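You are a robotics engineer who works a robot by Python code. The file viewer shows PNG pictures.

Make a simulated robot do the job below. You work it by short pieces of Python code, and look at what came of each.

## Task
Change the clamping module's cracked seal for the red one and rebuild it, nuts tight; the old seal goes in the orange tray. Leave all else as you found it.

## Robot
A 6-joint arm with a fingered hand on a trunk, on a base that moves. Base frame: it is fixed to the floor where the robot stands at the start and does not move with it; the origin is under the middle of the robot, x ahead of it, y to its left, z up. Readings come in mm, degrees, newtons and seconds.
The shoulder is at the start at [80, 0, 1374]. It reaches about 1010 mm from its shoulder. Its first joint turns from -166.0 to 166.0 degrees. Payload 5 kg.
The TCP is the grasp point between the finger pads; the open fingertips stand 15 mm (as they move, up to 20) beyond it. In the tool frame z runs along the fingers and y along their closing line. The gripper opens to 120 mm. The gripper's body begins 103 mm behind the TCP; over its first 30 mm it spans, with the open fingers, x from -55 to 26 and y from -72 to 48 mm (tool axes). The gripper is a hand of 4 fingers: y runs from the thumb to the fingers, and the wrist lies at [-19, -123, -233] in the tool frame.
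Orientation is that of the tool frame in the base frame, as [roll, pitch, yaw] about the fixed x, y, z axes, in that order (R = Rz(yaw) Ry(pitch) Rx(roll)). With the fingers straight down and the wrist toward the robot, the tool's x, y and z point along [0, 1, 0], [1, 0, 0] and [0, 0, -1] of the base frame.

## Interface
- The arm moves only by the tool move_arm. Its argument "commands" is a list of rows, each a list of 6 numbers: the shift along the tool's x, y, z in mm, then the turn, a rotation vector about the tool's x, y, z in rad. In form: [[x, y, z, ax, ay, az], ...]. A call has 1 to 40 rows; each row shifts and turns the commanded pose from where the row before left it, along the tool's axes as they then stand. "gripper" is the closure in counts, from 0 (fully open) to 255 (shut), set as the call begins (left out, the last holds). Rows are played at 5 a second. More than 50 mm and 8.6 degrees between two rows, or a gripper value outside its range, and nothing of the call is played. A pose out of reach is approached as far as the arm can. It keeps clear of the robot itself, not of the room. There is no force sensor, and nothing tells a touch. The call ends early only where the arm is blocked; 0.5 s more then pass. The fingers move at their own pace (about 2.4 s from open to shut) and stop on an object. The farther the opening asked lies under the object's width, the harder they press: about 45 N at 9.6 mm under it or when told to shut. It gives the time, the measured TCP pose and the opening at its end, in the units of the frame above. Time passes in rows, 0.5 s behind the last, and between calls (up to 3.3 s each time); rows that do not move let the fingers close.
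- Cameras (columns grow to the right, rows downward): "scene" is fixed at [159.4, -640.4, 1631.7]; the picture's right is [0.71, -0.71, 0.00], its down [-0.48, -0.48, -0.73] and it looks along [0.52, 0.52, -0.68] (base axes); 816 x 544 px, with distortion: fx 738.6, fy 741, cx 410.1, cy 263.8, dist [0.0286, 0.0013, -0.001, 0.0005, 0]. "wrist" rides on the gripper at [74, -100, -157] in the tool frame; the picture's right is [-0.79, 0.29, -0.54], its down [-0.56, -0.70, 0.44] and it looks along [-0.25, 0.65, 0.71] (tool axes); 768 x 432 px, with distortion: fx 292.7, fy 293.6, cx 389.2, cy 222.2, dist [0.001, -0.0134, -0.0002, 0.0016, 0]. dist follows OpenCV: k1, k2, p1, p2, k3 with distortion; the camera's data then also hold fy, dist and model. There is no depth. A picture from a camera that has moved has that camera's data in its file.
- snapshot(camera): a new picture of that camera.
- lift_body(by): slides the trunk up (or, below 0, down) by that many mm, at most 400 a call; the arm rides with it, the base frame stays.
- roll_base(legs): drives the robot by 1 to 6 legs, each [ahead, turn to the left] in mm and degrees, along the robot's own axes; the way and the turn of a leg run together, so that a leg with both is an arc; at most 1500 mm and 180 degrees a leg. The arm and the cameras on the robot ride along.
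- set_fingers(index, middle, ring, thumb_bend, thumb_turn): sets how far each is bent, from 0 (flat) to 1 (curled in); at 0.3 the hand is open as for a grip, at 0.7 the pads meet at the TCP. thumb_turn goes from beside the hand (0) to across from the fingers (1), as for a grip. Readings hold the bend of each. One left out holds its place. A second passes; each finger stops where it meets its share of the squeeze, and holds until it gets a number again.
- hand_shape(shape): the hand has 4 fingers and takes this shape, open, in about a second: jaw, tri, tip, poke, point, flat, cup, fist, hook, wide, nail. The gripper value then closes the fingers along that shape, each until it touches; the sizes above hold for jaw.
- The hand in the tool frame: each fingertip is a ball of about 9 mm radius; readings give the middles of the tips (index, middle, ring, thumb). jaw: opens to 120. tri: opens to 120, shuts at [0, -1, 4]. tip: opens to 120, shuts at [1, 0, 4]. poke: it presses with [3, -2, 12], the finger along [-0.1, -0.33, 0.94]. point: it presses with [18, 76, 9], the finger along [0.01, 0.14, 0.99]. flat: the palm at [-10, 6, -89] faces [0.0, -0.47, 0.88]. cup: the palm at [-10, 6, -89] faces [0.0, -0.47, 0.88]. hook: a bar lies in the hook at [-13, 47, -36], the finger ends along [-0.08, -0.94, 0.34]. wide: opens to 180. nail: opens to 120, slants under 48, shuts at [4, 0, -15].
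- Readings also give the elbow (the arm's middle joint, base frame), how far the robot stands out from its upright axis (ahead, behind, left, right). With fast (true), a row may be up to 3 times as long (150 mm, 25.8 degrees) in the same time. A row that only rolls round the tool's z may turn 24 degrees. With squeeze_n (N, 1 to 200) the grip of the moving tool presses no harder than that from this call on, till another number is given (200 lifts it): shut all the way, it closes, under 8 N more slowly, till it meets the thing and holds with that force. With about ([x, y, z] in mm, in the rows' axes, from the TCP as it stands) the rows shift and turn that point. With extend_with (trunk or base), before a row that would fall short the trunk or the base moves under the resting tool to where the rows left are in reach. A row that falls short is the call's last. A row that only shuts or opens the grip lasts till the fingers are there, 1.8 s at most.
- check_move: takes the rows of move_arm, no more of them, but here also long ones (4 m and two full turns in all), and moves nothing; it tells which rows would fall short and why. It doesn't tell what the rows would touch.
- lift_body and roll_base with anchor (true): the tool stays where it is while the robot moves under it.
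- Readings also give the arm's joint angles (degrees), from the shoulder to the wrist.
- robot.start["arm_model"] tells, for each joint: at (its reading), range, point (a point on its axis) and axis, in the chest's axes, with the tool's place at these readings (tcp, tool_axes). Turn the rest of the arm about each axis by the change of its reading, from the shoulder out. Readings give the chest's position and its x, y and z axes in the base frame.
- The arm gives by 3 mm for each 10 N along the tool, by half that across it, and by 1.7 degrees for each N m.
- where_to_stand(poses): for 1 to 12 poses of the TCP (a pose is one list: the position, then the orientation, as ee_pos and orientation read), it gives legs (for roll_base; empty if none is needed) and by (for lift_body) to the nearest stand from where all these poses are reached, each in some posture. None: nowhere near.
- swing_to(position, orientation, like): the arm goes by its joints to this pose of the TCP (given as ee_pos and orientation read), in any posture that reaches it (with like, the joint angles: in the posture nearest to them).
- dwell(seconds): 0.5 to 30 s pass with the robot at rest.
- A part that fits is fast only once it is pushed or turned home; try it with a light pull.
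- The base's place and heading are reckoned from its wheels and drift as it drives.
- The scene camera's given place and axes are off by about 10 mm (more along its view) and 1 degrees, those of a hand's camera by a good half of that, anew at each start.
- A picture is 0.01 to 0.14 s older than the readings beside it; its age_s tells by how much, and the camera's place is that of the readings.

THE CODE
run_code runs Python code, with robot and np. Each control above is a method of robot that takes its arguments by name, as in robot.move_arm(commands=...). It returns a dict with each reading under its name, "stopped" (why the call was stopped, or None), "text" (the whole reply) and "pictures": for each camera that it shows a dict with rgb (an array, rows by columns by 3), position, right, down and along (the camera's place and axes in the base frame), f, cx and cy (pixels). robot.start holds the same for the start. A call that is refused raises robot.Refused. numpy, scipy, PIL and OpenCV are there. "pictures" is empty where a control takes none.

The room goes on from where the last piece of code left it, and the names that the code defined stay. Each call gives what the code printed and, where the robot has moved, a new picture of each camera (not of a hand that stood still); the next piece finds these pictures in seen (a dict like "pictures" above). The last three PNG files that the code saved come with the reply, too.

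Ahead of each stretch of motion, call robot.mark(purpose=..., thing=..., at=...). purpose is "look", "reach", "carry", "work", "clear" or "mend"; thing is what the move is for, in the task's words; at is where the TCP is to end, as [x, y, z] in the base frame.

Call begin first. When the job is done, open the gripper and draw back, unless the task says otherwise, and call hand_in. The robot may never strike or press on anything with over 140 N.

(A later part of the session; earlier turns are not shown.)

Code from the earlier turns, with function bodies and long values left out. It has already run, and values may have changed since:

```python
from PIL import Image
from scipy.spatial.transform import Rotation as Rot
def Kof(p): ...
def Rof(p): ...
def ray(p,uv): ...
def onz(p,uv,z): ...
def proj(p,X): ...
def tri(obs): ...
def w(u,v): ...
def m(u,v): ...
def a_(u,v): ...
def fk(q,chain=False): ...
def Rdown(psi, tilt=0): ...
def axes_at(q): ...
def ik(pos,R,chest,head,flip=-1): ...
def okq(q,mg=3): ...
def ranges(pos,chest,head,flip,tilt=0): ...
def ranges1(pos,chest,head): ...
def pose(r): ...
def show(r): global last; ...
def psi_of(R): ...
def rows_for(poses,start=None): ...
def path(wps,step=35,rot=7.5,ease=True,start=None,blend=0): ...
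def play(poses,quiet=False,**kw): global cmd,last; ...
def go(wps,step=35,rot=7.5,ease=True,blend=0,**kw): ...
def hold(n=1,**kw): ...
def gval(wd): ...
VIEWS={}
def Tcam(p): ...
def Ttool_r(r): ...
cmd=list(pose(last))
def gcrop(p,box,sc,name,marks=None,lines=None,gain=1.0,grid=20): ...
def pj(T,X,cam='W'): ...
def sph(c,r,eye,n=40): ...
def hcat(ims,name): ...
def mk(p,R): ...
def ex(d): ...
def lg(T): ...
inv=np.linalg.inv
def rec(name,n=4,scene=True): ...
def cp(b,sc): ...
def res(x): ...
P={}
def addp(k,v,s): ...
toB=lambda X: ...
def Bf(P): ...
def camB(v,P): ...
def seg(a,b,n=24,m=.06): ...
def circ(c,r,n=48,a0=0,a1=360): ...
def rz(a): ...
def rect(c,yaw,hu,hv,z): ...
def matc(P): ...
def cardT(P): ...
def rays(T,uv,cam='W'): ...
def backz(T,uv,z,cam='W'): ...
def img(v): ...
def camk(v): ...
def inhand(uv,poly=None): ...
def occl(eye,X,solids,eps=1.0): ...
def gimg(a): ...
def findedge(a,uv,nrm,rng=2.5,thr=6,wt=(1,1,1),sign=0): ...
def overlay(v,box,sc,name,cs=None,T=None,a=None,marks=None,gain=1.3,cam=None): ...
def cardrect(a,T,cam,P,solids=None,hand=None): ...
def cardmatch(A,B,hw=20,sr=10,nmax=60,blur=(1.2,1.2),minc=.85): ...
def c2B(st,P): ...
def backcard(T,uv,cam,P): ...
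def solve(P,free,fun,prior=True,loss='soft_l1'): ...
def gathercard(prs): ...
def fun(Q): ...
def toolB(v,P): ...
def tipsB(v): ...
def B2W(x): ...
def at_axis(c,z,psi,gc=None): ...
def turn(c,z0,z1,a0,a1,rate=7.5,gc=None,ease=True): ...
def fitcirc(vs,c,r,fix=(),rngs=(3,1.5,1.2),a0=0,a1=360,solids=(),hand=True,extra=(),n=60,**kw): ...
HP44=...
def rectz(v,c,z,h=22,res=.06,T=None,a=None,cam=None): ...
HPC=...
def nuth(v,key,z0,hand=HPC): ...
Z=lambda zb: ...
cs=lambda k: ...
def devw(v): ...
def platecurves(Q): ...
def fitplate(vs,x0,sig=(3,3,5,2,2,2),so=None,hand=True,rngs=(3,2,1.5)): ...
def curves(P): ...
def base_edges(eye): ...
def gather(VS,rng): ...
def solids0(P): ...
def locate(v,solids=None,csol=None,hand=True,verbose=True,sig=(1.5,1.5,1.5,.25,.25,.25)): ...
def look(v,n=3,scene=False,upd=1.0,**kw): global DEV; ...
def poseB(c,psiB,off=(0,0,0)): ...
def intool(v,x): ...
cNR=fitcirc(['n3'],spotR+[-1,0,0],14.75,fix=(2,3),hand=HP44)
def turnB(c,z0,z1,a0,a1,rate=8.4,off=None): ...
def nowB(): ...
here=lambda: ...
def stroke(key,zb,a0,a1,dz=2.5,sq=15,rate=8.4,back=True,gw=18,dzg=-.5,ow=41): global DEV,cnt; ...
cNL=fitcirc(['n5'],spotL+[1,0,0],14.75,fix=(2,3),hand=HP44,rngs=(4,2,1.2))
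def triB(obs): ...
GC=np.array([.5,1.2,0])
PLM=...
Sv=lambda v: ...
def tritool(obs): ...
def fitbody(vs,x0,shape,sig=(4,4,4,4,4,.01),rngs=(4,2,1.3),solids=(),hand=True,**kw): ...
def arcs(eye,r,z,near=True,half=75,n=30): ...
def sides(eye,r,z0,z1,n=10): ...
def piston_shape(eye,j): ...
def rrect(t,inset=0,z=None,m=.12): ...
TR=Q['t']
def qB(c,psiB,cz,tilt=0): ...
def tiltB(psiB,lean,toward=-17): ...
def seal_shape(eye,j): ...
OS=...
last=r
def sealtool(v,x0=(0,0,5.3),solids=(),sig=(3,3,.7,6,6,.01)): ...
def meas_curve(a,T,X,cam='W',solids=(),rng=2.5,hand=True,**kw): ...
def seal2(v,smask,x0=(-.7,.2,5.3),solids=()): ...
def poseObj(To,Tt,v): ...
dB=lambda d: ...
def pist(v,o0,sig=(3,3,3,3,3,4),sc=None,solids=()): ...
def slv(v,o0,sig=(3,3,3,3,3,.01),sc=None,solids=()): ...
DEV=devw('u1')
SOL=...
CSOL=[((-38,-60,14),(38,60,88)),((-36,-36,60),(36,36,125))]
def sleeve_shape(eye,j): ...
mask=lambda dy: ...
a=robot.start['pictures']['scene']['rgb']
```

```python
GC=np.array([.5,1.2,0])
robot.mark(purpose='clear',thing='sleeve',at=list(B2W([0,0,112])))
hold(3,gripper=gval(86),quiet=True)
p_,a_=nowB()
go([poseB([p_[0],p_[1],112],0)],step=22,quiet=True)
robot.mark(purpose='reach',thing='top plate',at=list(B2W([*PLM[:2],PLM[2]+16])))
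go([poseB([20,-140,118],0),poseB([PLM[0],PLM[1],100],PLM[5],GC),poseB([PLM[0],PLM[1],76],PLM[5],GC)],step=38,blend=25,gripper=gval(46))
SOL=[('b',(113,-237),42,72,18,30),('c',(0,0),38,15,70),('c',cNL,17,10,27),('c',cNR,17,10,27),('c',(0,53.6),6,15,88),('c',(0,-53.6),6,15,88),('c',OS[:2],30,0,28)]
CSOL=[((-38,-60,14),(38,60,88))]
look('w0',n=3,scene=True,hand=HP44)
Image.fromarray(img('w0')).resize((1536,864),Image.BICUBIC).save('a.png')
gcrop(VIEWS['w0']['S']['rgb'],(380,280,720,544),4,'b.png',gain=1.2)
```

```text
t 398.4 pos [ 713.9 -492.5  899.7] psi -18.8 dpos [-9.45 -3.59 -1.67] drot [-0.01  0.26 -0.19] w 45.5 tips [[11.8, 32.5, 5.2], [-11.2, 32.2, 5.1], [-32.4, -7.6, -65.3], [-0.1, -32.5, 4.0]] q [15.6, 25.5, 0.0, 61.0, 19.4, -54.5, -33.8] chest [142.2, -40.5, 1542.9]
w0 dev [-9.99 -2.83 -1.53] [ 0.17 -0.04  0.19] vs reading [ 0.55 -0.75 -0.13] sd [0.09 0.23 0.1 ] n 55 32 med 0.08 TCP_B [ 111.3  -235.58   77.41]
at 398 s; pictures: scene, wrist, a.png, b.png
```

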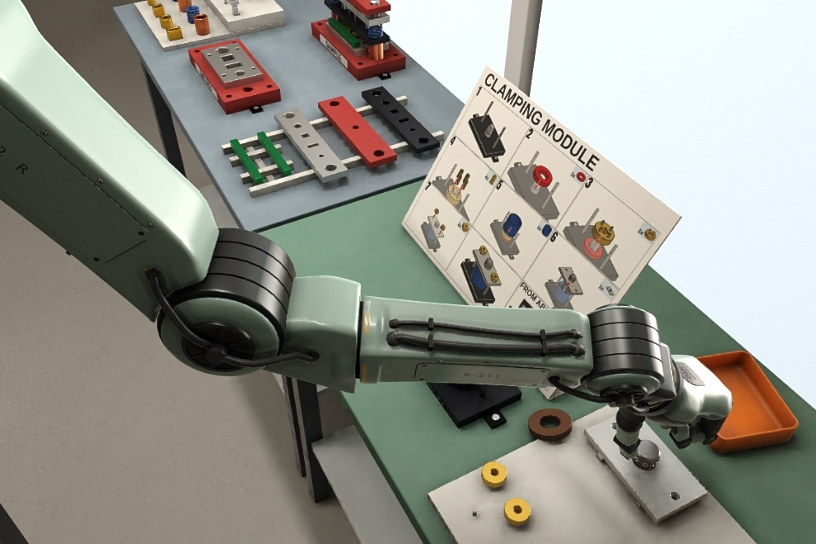

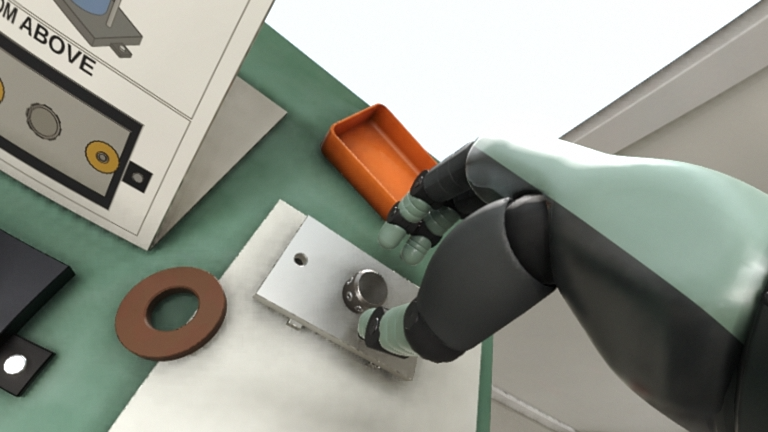

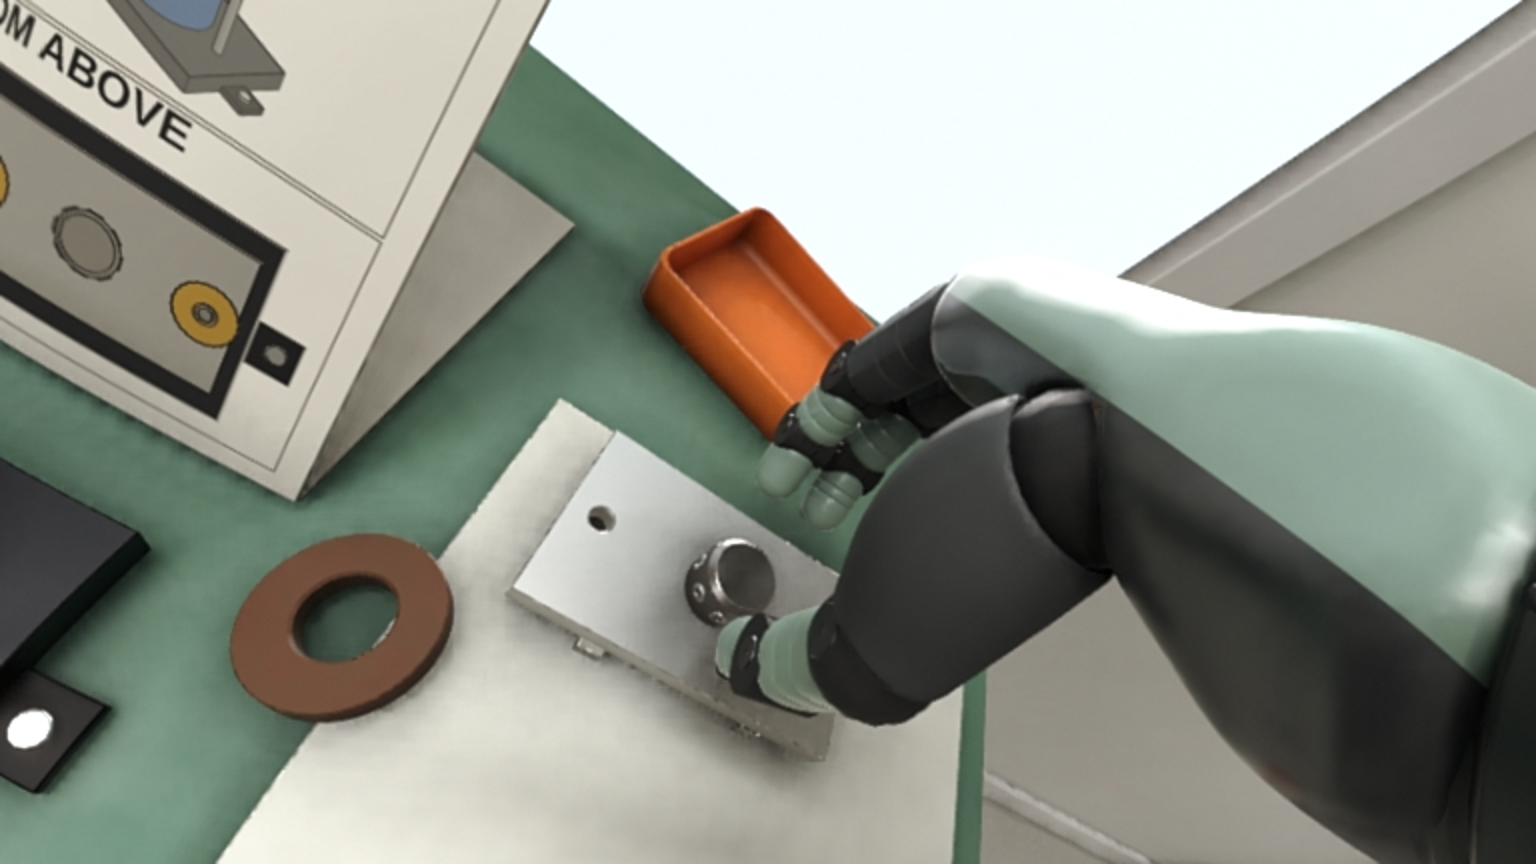

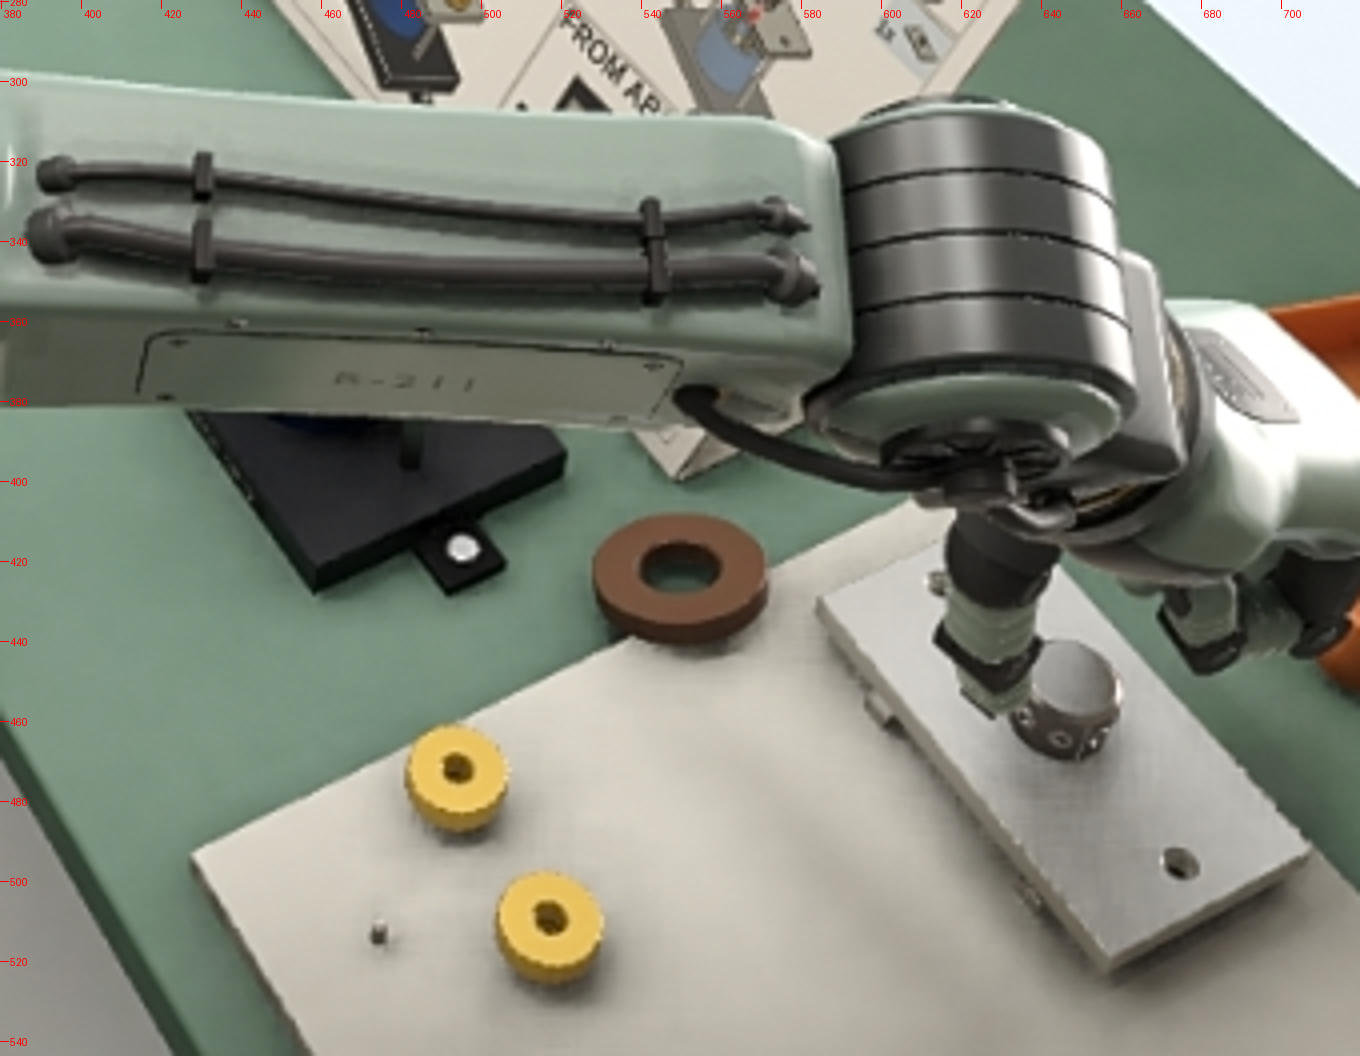

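```python
pl=fitplate([('w0','NLF'),(Sv('w0'),'NR')],PLM,so=[('c',PLM[:2],17,30,53)],hand=HP44);print(pl,fitplate.info)
print('in tool',intool('w0',pl[:3]))
overlay('w0',(230,180,450,400),5,'a.png',cs=platecurves({'pl':pl}))
for v in ['p1','p2','p3','p4','p5','p6']: print(v,toolB(v,P)[:3,3],VIEWS[v]['r']['width'],VIEWS[v]['r']['fingertips'])
```

```text
[ 114.22 -235.54   28.97   -1.03   -0.16   -2.14] ([('N', 14), ('L', 30), ('F', 27), ('N', 30), ('R', 30)], 0.18, array([0.16, 0.05, 0.27, 0.21, 0.16, 0.1 ]))
in tool [ 0.19  3.06 48.43]
p1 [-0.63 -0.39 90.92] 44.1 [[11.2, 32.6, 6.3], [-10.9, 31.4, 4.2], [-33.0, -9.5, -65.0], [0.6, -33.1, 3.6]]
p2 [-1.48 -0.61 90.06] 22.2 [[11.7, 19.1, 4.2], [-10.7, 18.9, 3.7], [-32.5, -8.3, -72.5], [-0.3, -21.8, 3.1]]
p3 [ -1.62  -1.24 115.01] 21.7 [[11.7, 19.1, 4.2], [-10.7, 18.9, 3.7], [-33.5, -5.3, -77.3], [0.1, -19.7, 2.9]]
p4 [ 111.43 -236.26   58.08] 21.7 [[11.5, 19.3, 3.3], [-10.7, 18.9, 3.7], [-33.5, -5.3, -77.3], [0.1, -19.7, 2.9]]
p5 [ 112.06 -235.99   45.01] 21.8 [[11.5, 19.3, 3.3], [-10.7, 18.9, 3.7], [-33.5, -5.3, -77.3], [0.1, -19.7, 2.9]]
p6 [ 111.11 -235.58   45.05] 48.0 [[10.8, 33.1, 5.0], [-11.0, 32.8, 4.1], [-33.0, -8.9, -65.7], [-0.8, -33.9, 3.0]]
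at 398 s; pictures: a.png
```

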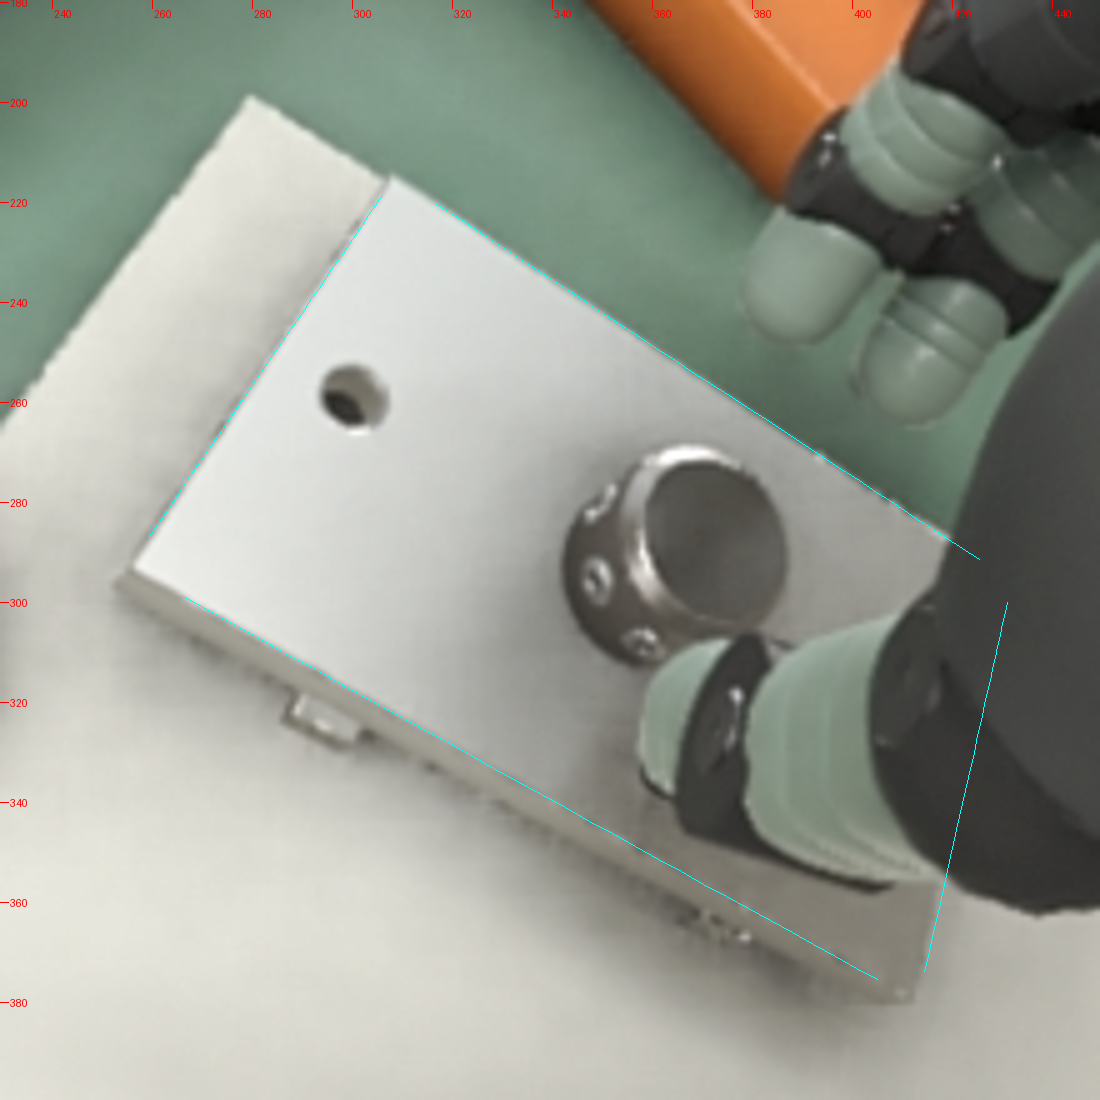

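```python
GC=np.array([.3,1.4,0])
go([poseB([pl[0],pl[1],pl[2]+16],pl[5],GC)],step=16,quiet=True)
look('w1',n=2,hand=HP44)
print('in tool',intool('w1',pl[:3]))
e=intool('w1',pl[:3])-[.3,1.4,16]
if np.abs(e).max()<1.6:
    hold(1,gripper=255,squeeze_n=22,quiet=True);hold(2)
    look('w2',n=2,scene=True,hand=HPC)
    p2_=fitplate([('w2','NLF'),(Sv('w2'),'NR')],pl,so=[('c',PLM[:2],17,30,53)],hand=HPC);print(p2_,fitplate.info,'in tool',intool('w2',p2_[:3]))
    overlay('w2',(200,150,480,420),4,'a.png',cs=platecurves({'pl':p2_}))
```

```text
w1 dev [-9.56 -2.3  -1.59] [ 0.15 -0.09  0.03] vs reading [ 1.39 -1.06 -1.04] sd [0.09 0.21 0.09] n 33 31 med 0.11 TCP_B [ 113.07 -235.16   44.91]
in tool [-0.31  1.21 15.94]
t 401.9 pos [ 715.  -492.2  865.4] psi -18.8 dpos [-9.71 -2.66 -3.53] drot [-0.04  0.16 -0.04] w 20.0 tips [[12.2, 19.4, 5.1], [-11.9, 18.9, 3.8], [-32.9, -7.1, -76.4], [0.1, -21.6, 2.2]] q [15.6, 27.1, 0.0, 52.6, 21.3, -48.1, -36.8] chest [142.1, -40.4, 1542.9]
w2 dev [-10.12  -2.33  -2.17] [ 0.19 -0.08  0.03] vs reading [ 0.18 -0.49 -1.36] sd [0.09 0.21 0.08] n 33 31 med 0.1 TCP_B [ 112.55 -235.35   44.33]
[ 114.58 -235.42   28.79   -0.88   -0.06   -1.92] ([('N', 13), ('L', 30), ('F', 10), ('N', 30), ('R', 30)], 0.18, array([0.25, 0.05, 0.32, 0.3 , 0.27, 0.1 ])) in tool [ 0.03  2.09 15.54]
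at 402 s; pictures: scene, wrist, a.png
```

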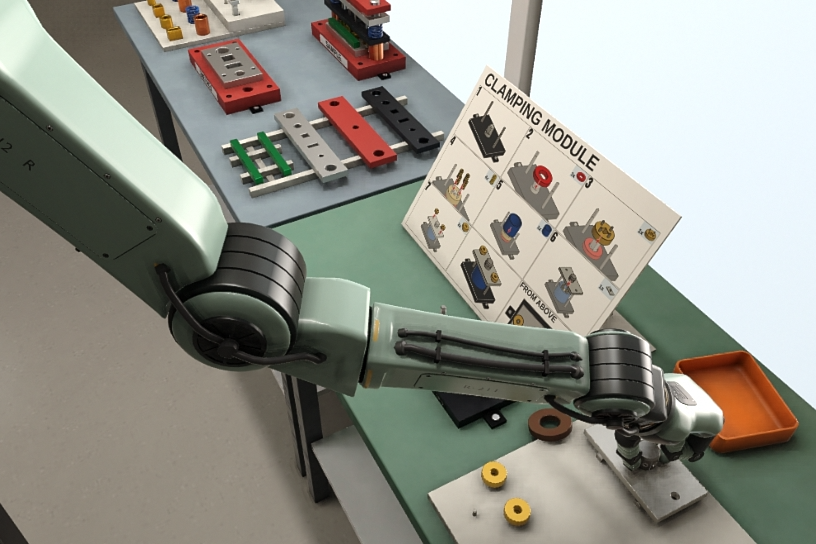

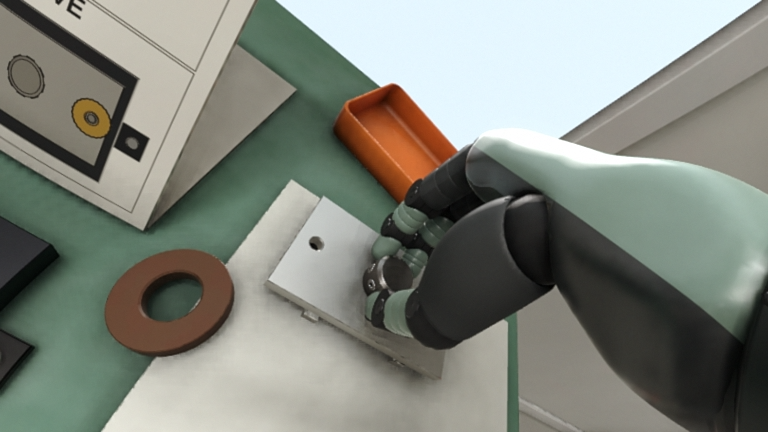

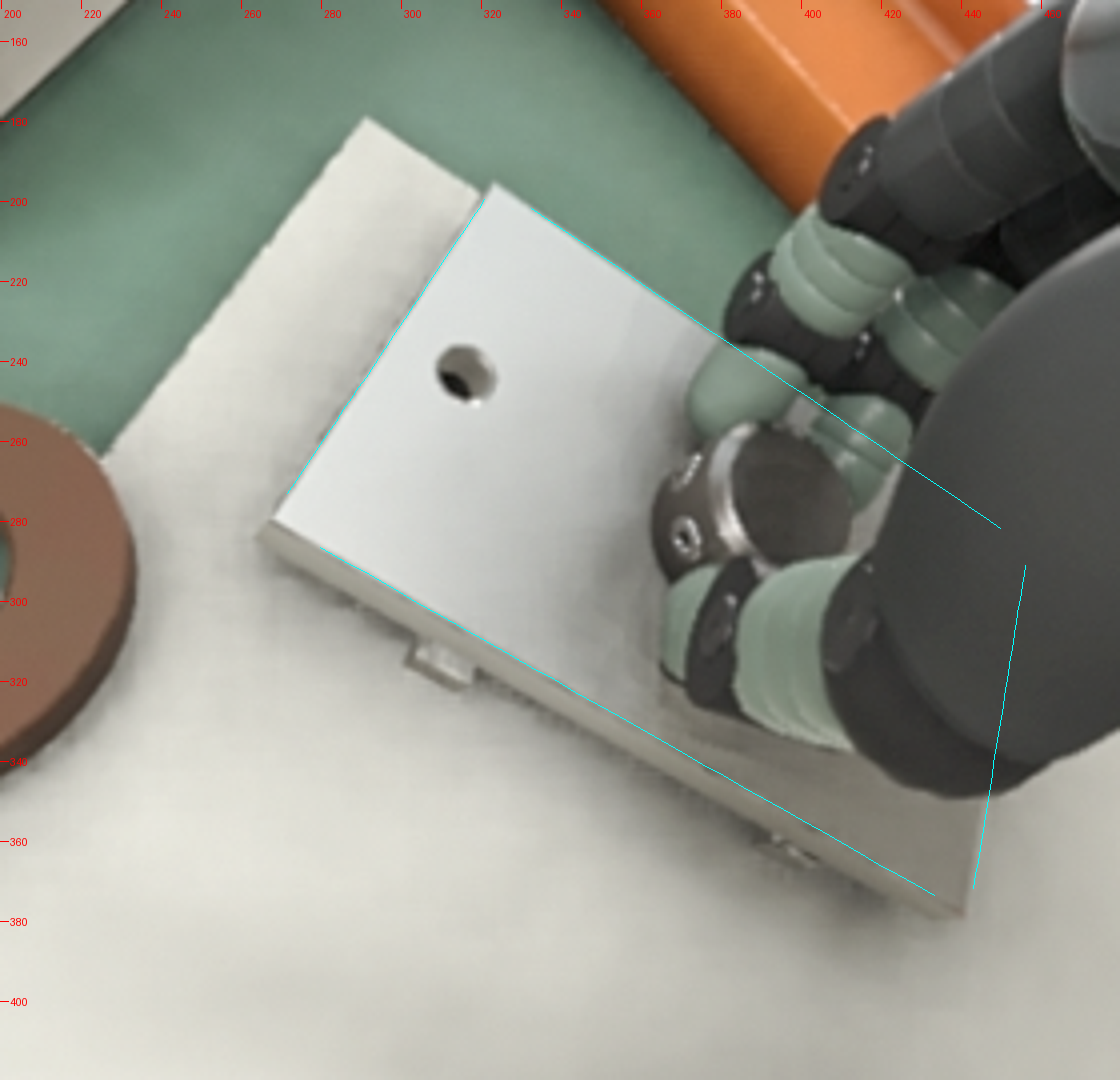

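```python
robot.mark(purpose='carry',thing='top plate',at=list(B2W([0,0,91])))
p_,a_=nowB()
go([poseB(p_+[0,0,18],a_)],step=10,quiet=True)
look('w3',n=2,scene=True,hand=HPC)
T=toolB('w3',P)
x0=p2_+np.r_[T[:3,3]-toolB('w2',P)[:3,3],0,0,0]
p3_=fitplate([('w3','NLF'),(Sv('w3'),'NR')],x0,so=[('c',x0[:2],17,x0[2]+1,x0[2]+24)],hand=HPC);print(p3_,fitplate.info,'in tool',intool('w3',p3_[:3]),last['width'])
overlay('w3',(200,150,480,420),4,'a.png',cs=platecurves({'pl':p3_}))
```

```text
w3 dev [-9.58 -3.03 -3.05] [ 0.18 -0.11  0.03] vs reading [ 0.86 -0.67 -1.78] sd [0.09 0.22 0.1 ] n 41 31 med 0.11 TCP_B [ 113.26 -235.86   61.45]
[ 115.49 -236.08   46.06   -1.45    1.26   -1.81] ([('N', 12), ('L', 30), ('F', 10), ('N', 28), ('R', 30)], 0.18, array([0.25, 0.05, 0.33, 0.28, 0.26, 0.1 ])) in tool [-0.1   2.29 15.39] 19.7
at 403 s; pictures: scene, wrist, a.png
```

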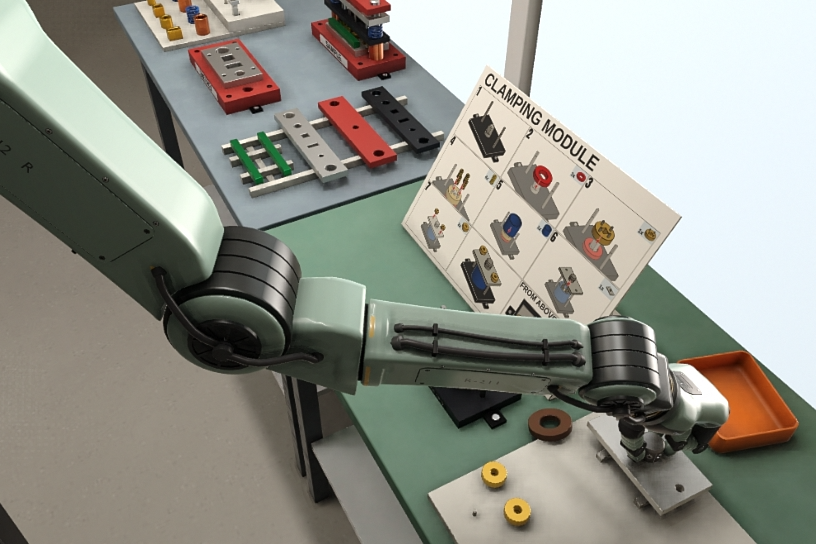

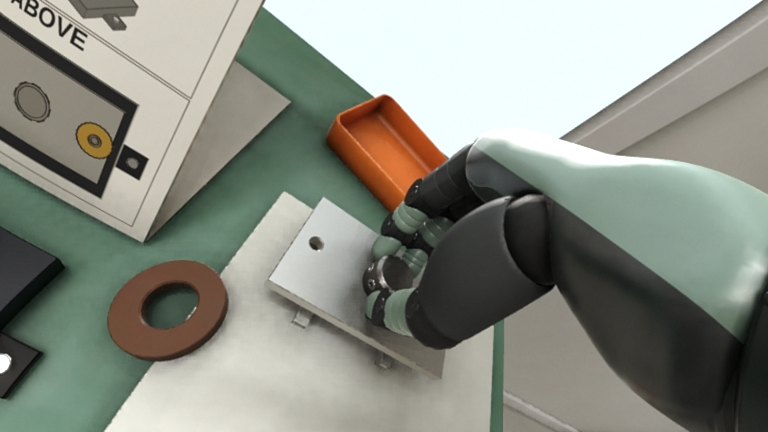

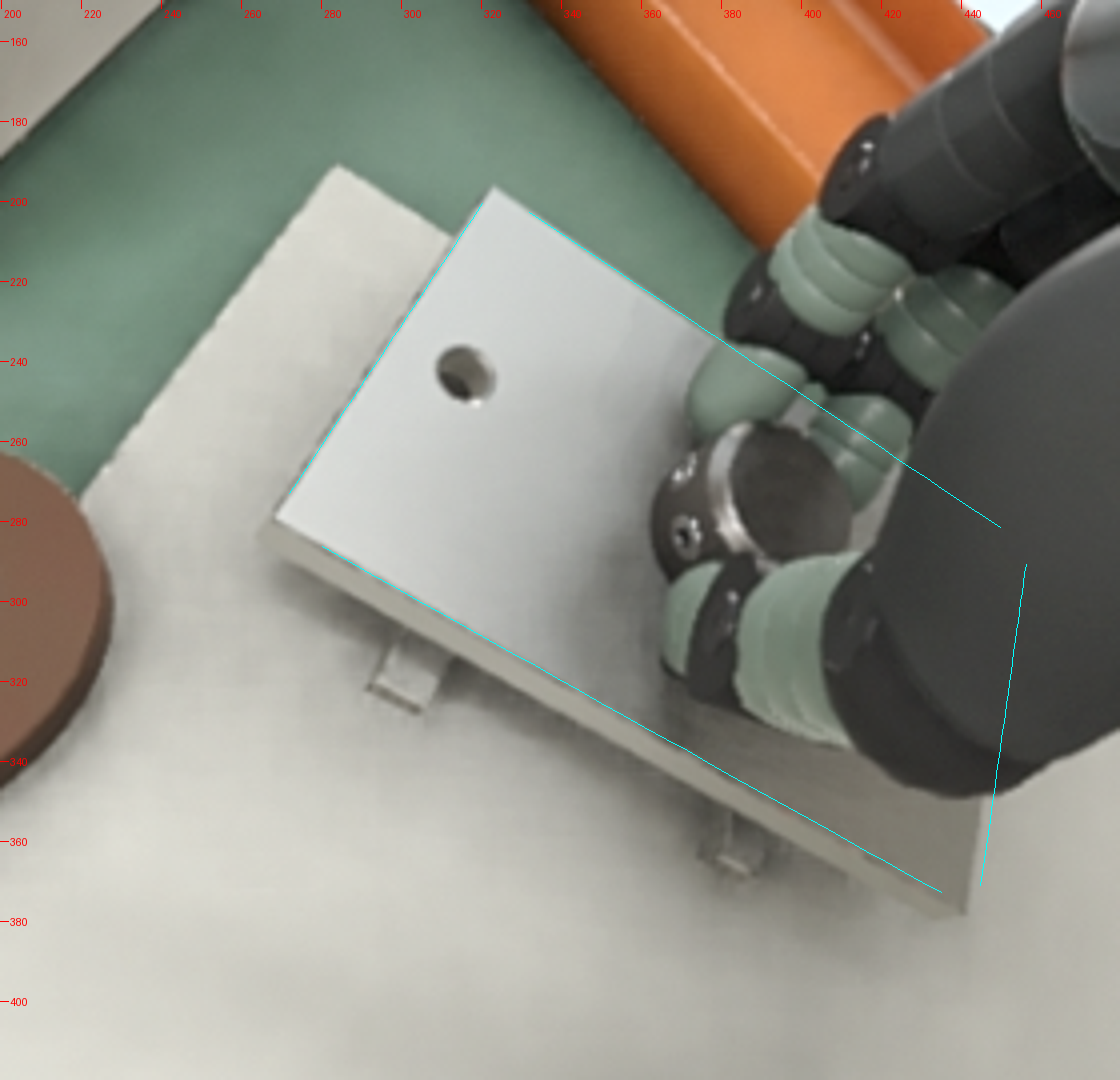

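```python
OFF=np.array([0,1.8,15.5])
go([poseB([100,-232,85],-1.5,OFF),poseB([30,-185,122],0,OFF),poseB([0,-20,122],0,OFF),poseB([0,0,112],0,OFF),poseB([0,0,102],0,OFF)],step=26,blend=20)
SOL=[('b',(0,0),40,70,90,104),('c',(0,0),38,15,70),('c',cNL,17,10,27),('c',cNR,17,10,27),('c',(0,53.6),6,15,88),('c',(0,-53.6),6,15,88),('c',OS[:2],30,0,28),('c',(0,0),17,100,126)]
CSOL=[((-38,-60,14),(38,60,88)),((-41,-71,88),(41,71,106))]
look('w4',n=3,scene=True,hand=HPC)
T=toolB('w4',P);x0=np.r_[(T@np.r_[OFF,1])[:3],0,0,0]
p4_=fitplate([('w4','NLF'),(Sv('w4'),'NR')],x0,so=[('c',x0[:2],17,x0[2]+1,x0[2]+24)],hand=HPC);print(p4_,fitplate.info,'in tool',intool('w4',p4_[:3]),last['width'])
overlay('w4',(200,150,480,420),4,'a.png',cs=platecurves({'pl':p4_}))
overlay('w4',(380,250,560,440),6,'b.png',cs=platecurves({'pl':p4_}),a=Sv('w4')[0],T=Sv('w4')[1],cam='S')
```

```text
t 406.2 pos [ 674.6 -234.1  939.5] psi -16.7 dpos [-7.43 -3.47 -3.56] drot [ 0.02  0.04 -0.07] w 19.7 tips [[12.2, 19.4, 5.1], [-11.4, 19.4, 5.4], [-33.3, -5.1, -77.8], [0.3, -19.5, 2.8]] q [-8.0, -1.7, 0.0, 104.7, 3.6, -66.3, -5.9] chest [143.1, -39.5, 1542.9]
w4 dev [-8.2  -4.32 -3.33] [ 0.04  0.06 -0.  ] vs reading [-1.03 -0.5  -0.23] sd [0.06 0.1  0.11] n 103 80 med 0.05 TCP_B [ -0.11  -0.84 117.22]
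[ 2.86 -0.27 99.01 -1.04 -0.44 -0.08] ([('N', 14), ('L', 30), ('F', 6), ('N', 30), ('R', 26)], 0.14, array([0.26, 0.05, 0.38, 0.32, 0.32, 0.11])) in tool [ 0.55  2.98 18.2 ] 19.7
at 406 s; pictures: scene, wrist, a.png, b.png
```

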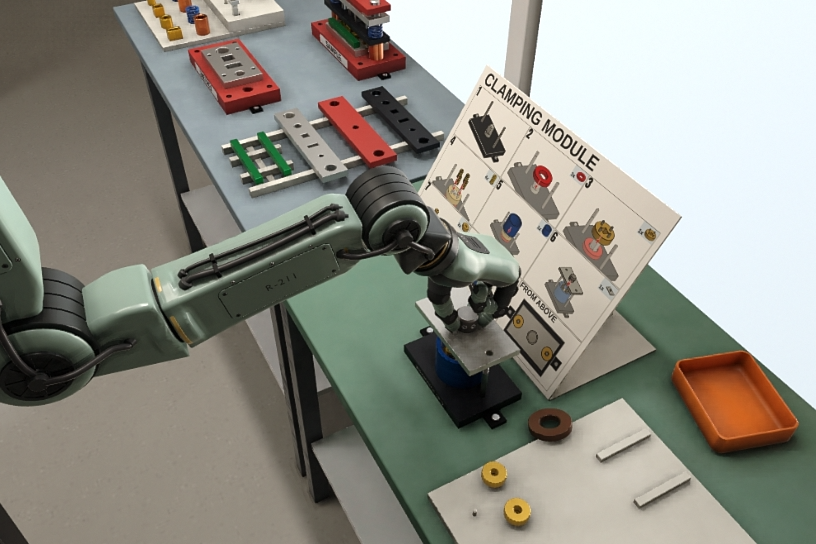

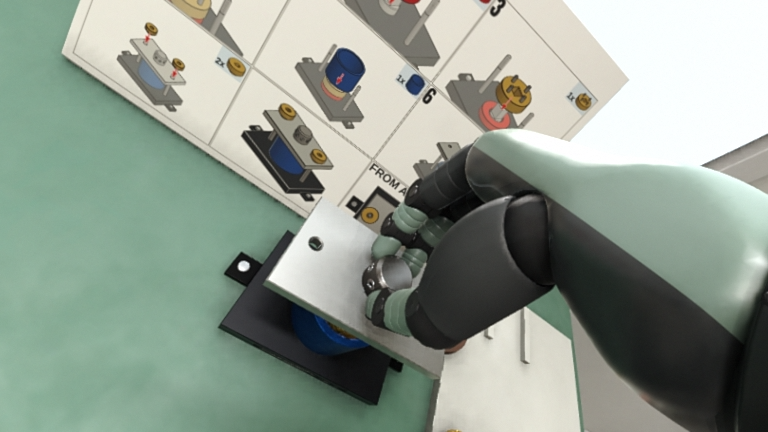

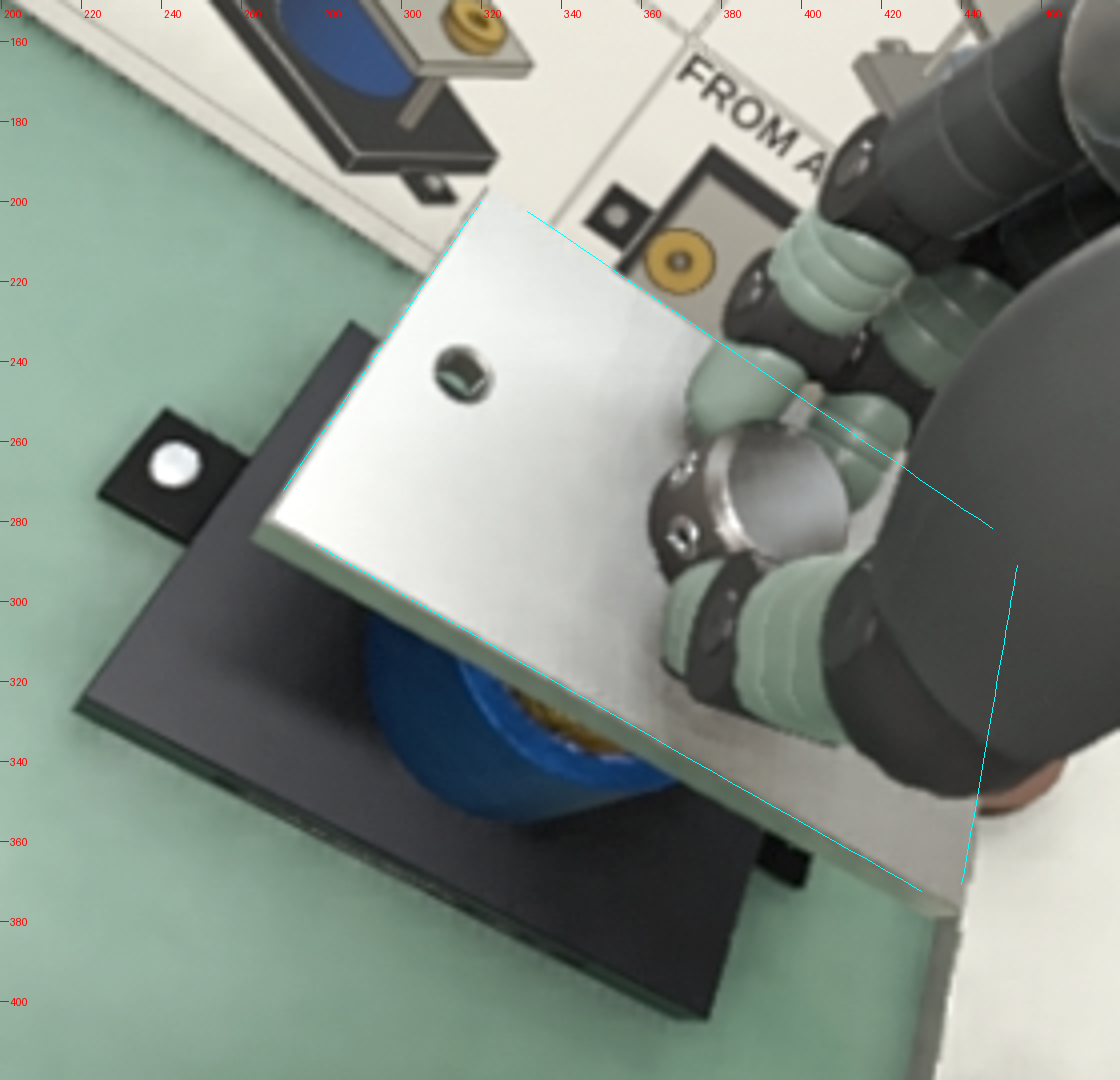

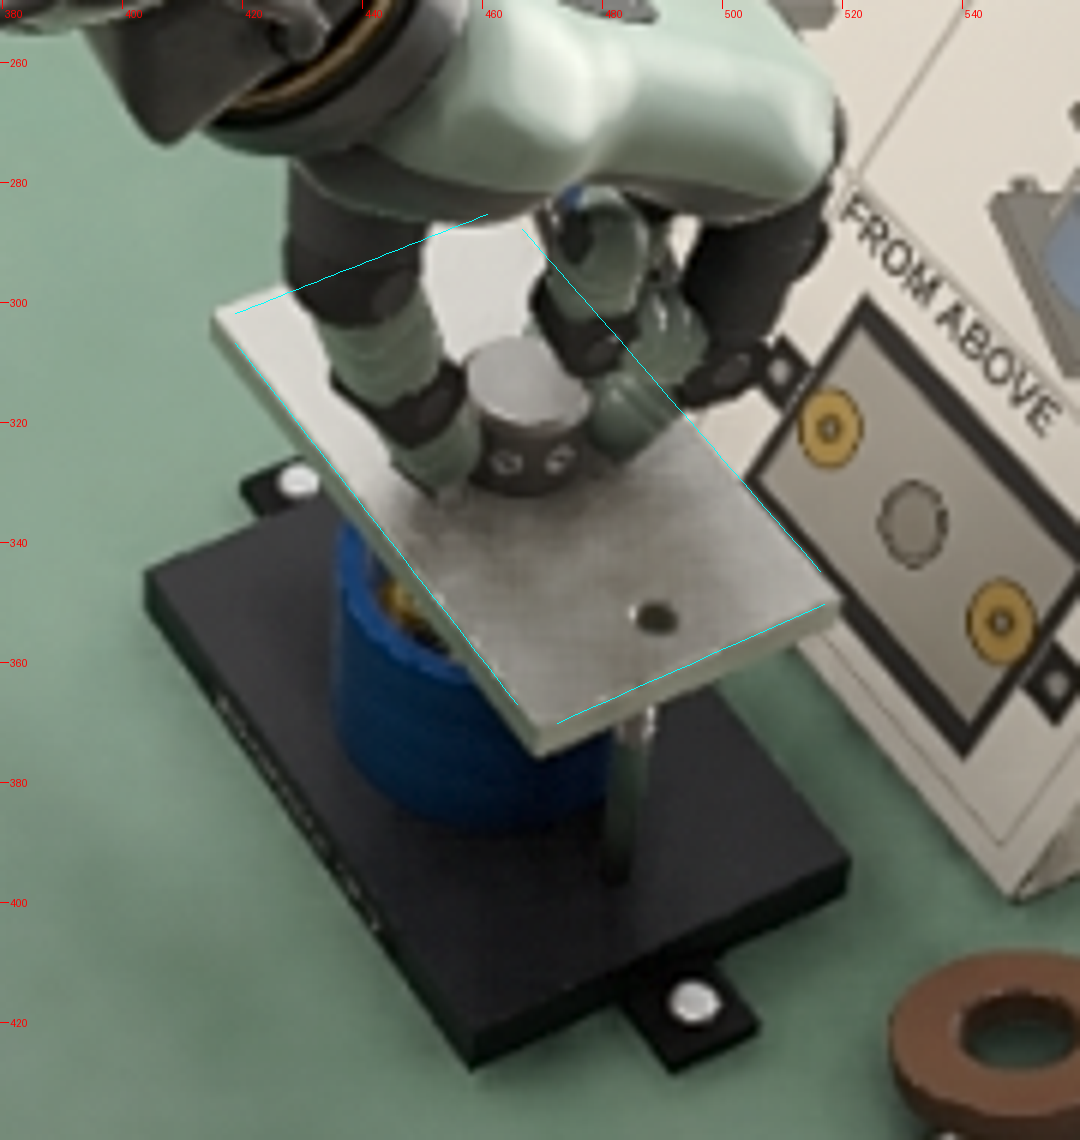

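```python
def plshape(eye,j):
    hx,hy=P['plate'][3],P['plate'][4]
    q=rect((0,0),0,hx,hy,0);qb=q+[0,0,-9.9]
    S={s:seg(q[i],q[(i+1)%4],30) for i,s in enumerate('NRFL')};Sb={s:seg(qb[i],qb[(i+1)%4],30) for i,s in enumerate('NRFL')}
    if j==0: return [S['N'],S['L'],S['F'][15:],Sb['N'],circ([0,53.6,0],5.25,24)]
    return [S['N'],S['R'],S['F'][:9],S['L'][-8:],Sb['N'],Sb['R'],circ([0,-53.6,0],5.25,24)]
print(rect((0,0),0,1,2,0))
def plfit(v,x0,rngs=(2,1.5,1.2)):
    o=fitbody([v,Sv(v)],x0,plshape,sig=(3,3,3,2,2,2),rngs=rngs,solids=[],hand=HPC)
    Tt=inv(toolB(v,P))@ex(o);print(v,o,fitbody.info,'in tool',Tt[:3,3]);return o,Tt
o,Tt=plfit('w4',[1.5,-.5,101.5,0,0,0])
i1=overlay('w4',(250,180,460,390),5,'a.png',cs=fitbody.cs(0))
i2=overlay('w4',(400,270,530,390),8,'b.png',cs=fitbody.cs(1),a=Sv('w4')[0],T=Sv('w4')[1],cam='S')
for v in ['p2','p3','w2','w3']:
    if 'S' in VIEWS[v]:
        T=toolB(v,P);plfit(v,np.r_[(T@np.r_[OFF,1])[:3],0,0,psi_of(T[:3,:3])])
```

```text
[[-1.  2.  0.]
 [-1. -2.  0.]
 [ 1. -2.  0.]
 [ 1.  2.  0.]]
w4 [  1.84  -0.16 100.73  -0.1    0.62   0.25] ([14, 30, 6, 15, 20, 30, 26, 9, 8, 29, 25, 16], 0.19, array([0.07, 0.04, 0.12, 0.12, 0.15, 0.07])) in tool [ 0.66  1.96 16.48]
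p3 [ 0.19 -0.3  99.44 -0.6   0.76 -0.44] ([14, 30, 6, 15, 21, 30, 26, 9, 6, 29, 30, 12], 0.16, array([0.07, 0.04, 0.12, 0.12, 0.14, 0.08])) in tool [ 0.92  1.85 15.57]
w2 [ 114.26 -235.31   29.27   -0.47    0.35   -1.76] ([12, 30, 10, 14, 19, 24, 30, 9, 6, 29, 27, 24], 0.19, array([0.09, 0.04, 0.15, 0.14, 0.14, 0.08])) in tool [ 0.13  1.76 15.06]
w3 [ 115.06 -235.96   46.07   -0.9     1.54   -1.94] ([12, 30, 10, 14, 18, 28, 30, 9, 7, 29, 21, 24], 0.22, array([0.1 , 0.04, 0.15, 0.15, 0.14, 0.08])) in tool [-0.    1.85 15.38]
at 406 s; pictures: a.png, b.png
```

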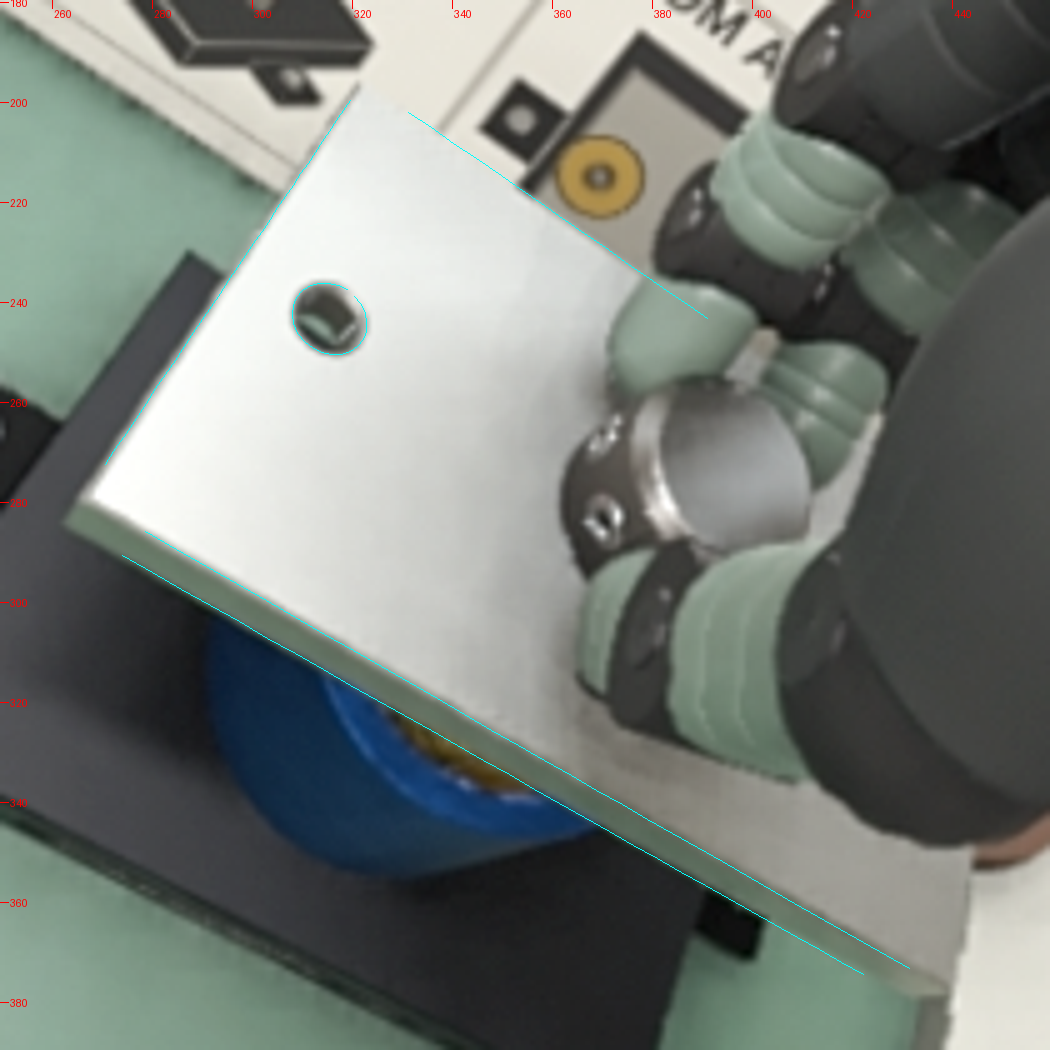

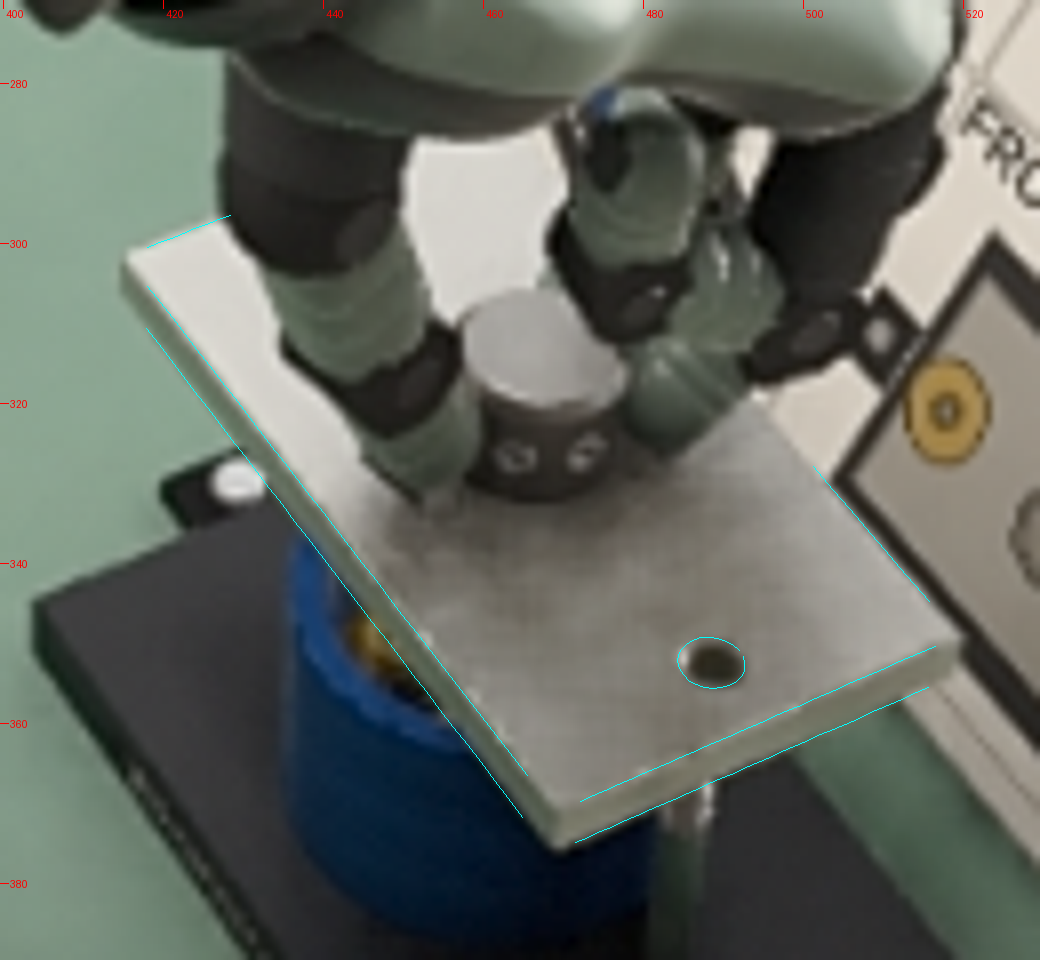

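```python
p,R=poseObj(ex([0.1,-0.1,98,0,0.2,-0.1]),Tt,'w4')
print(p-cmd[0],np.degrees(Rot.from_matrix(R@cmd[1].T).as_rotvec()))
go([(p,R)],step=4,quiet=True)
look('w5',n=3,scene=True,hand=HPC)
o,Tt5=plfit('w5',[0.1,-0.1,98,0,0.2,-0.1])
i1=overlay('w5',(250,180,460,390),5,'a.png',cs=fitbody.cs(0))
i2=overlay('w5',(400,270,530,390),8,'b.png',cs=fitbody.cs(1),a=Sv('w5')[0],T=Sv('w5')[1],cam='S')
```

```text
[-1.78  0.52 -2.69] [-0.03 -0.43 -0.36]
w5 dev [-7.63 -3.82 -3.82] [ 0.08 -0.21  0.15] vs reading [-0.16  0.91  0.15] sd [0.07 0.09 0.12] n 103 71 med 0.05 TCP_B [ -1.55  -0.2  114.04]
w5 [ 0.5   0.44 97.65 -0.2   0.38 -0.16] ([14, 30, 6, 15, 21, 30, 28, 9, 7, 28, 24, 16], 0.2, array([0.07, 0.04, 0.12, 0.12, 0.15, 0.08])) in tool [ 0.69  1.95 16.41]
at 407 s; pictures: scene, wrist, a.png, b.png
```

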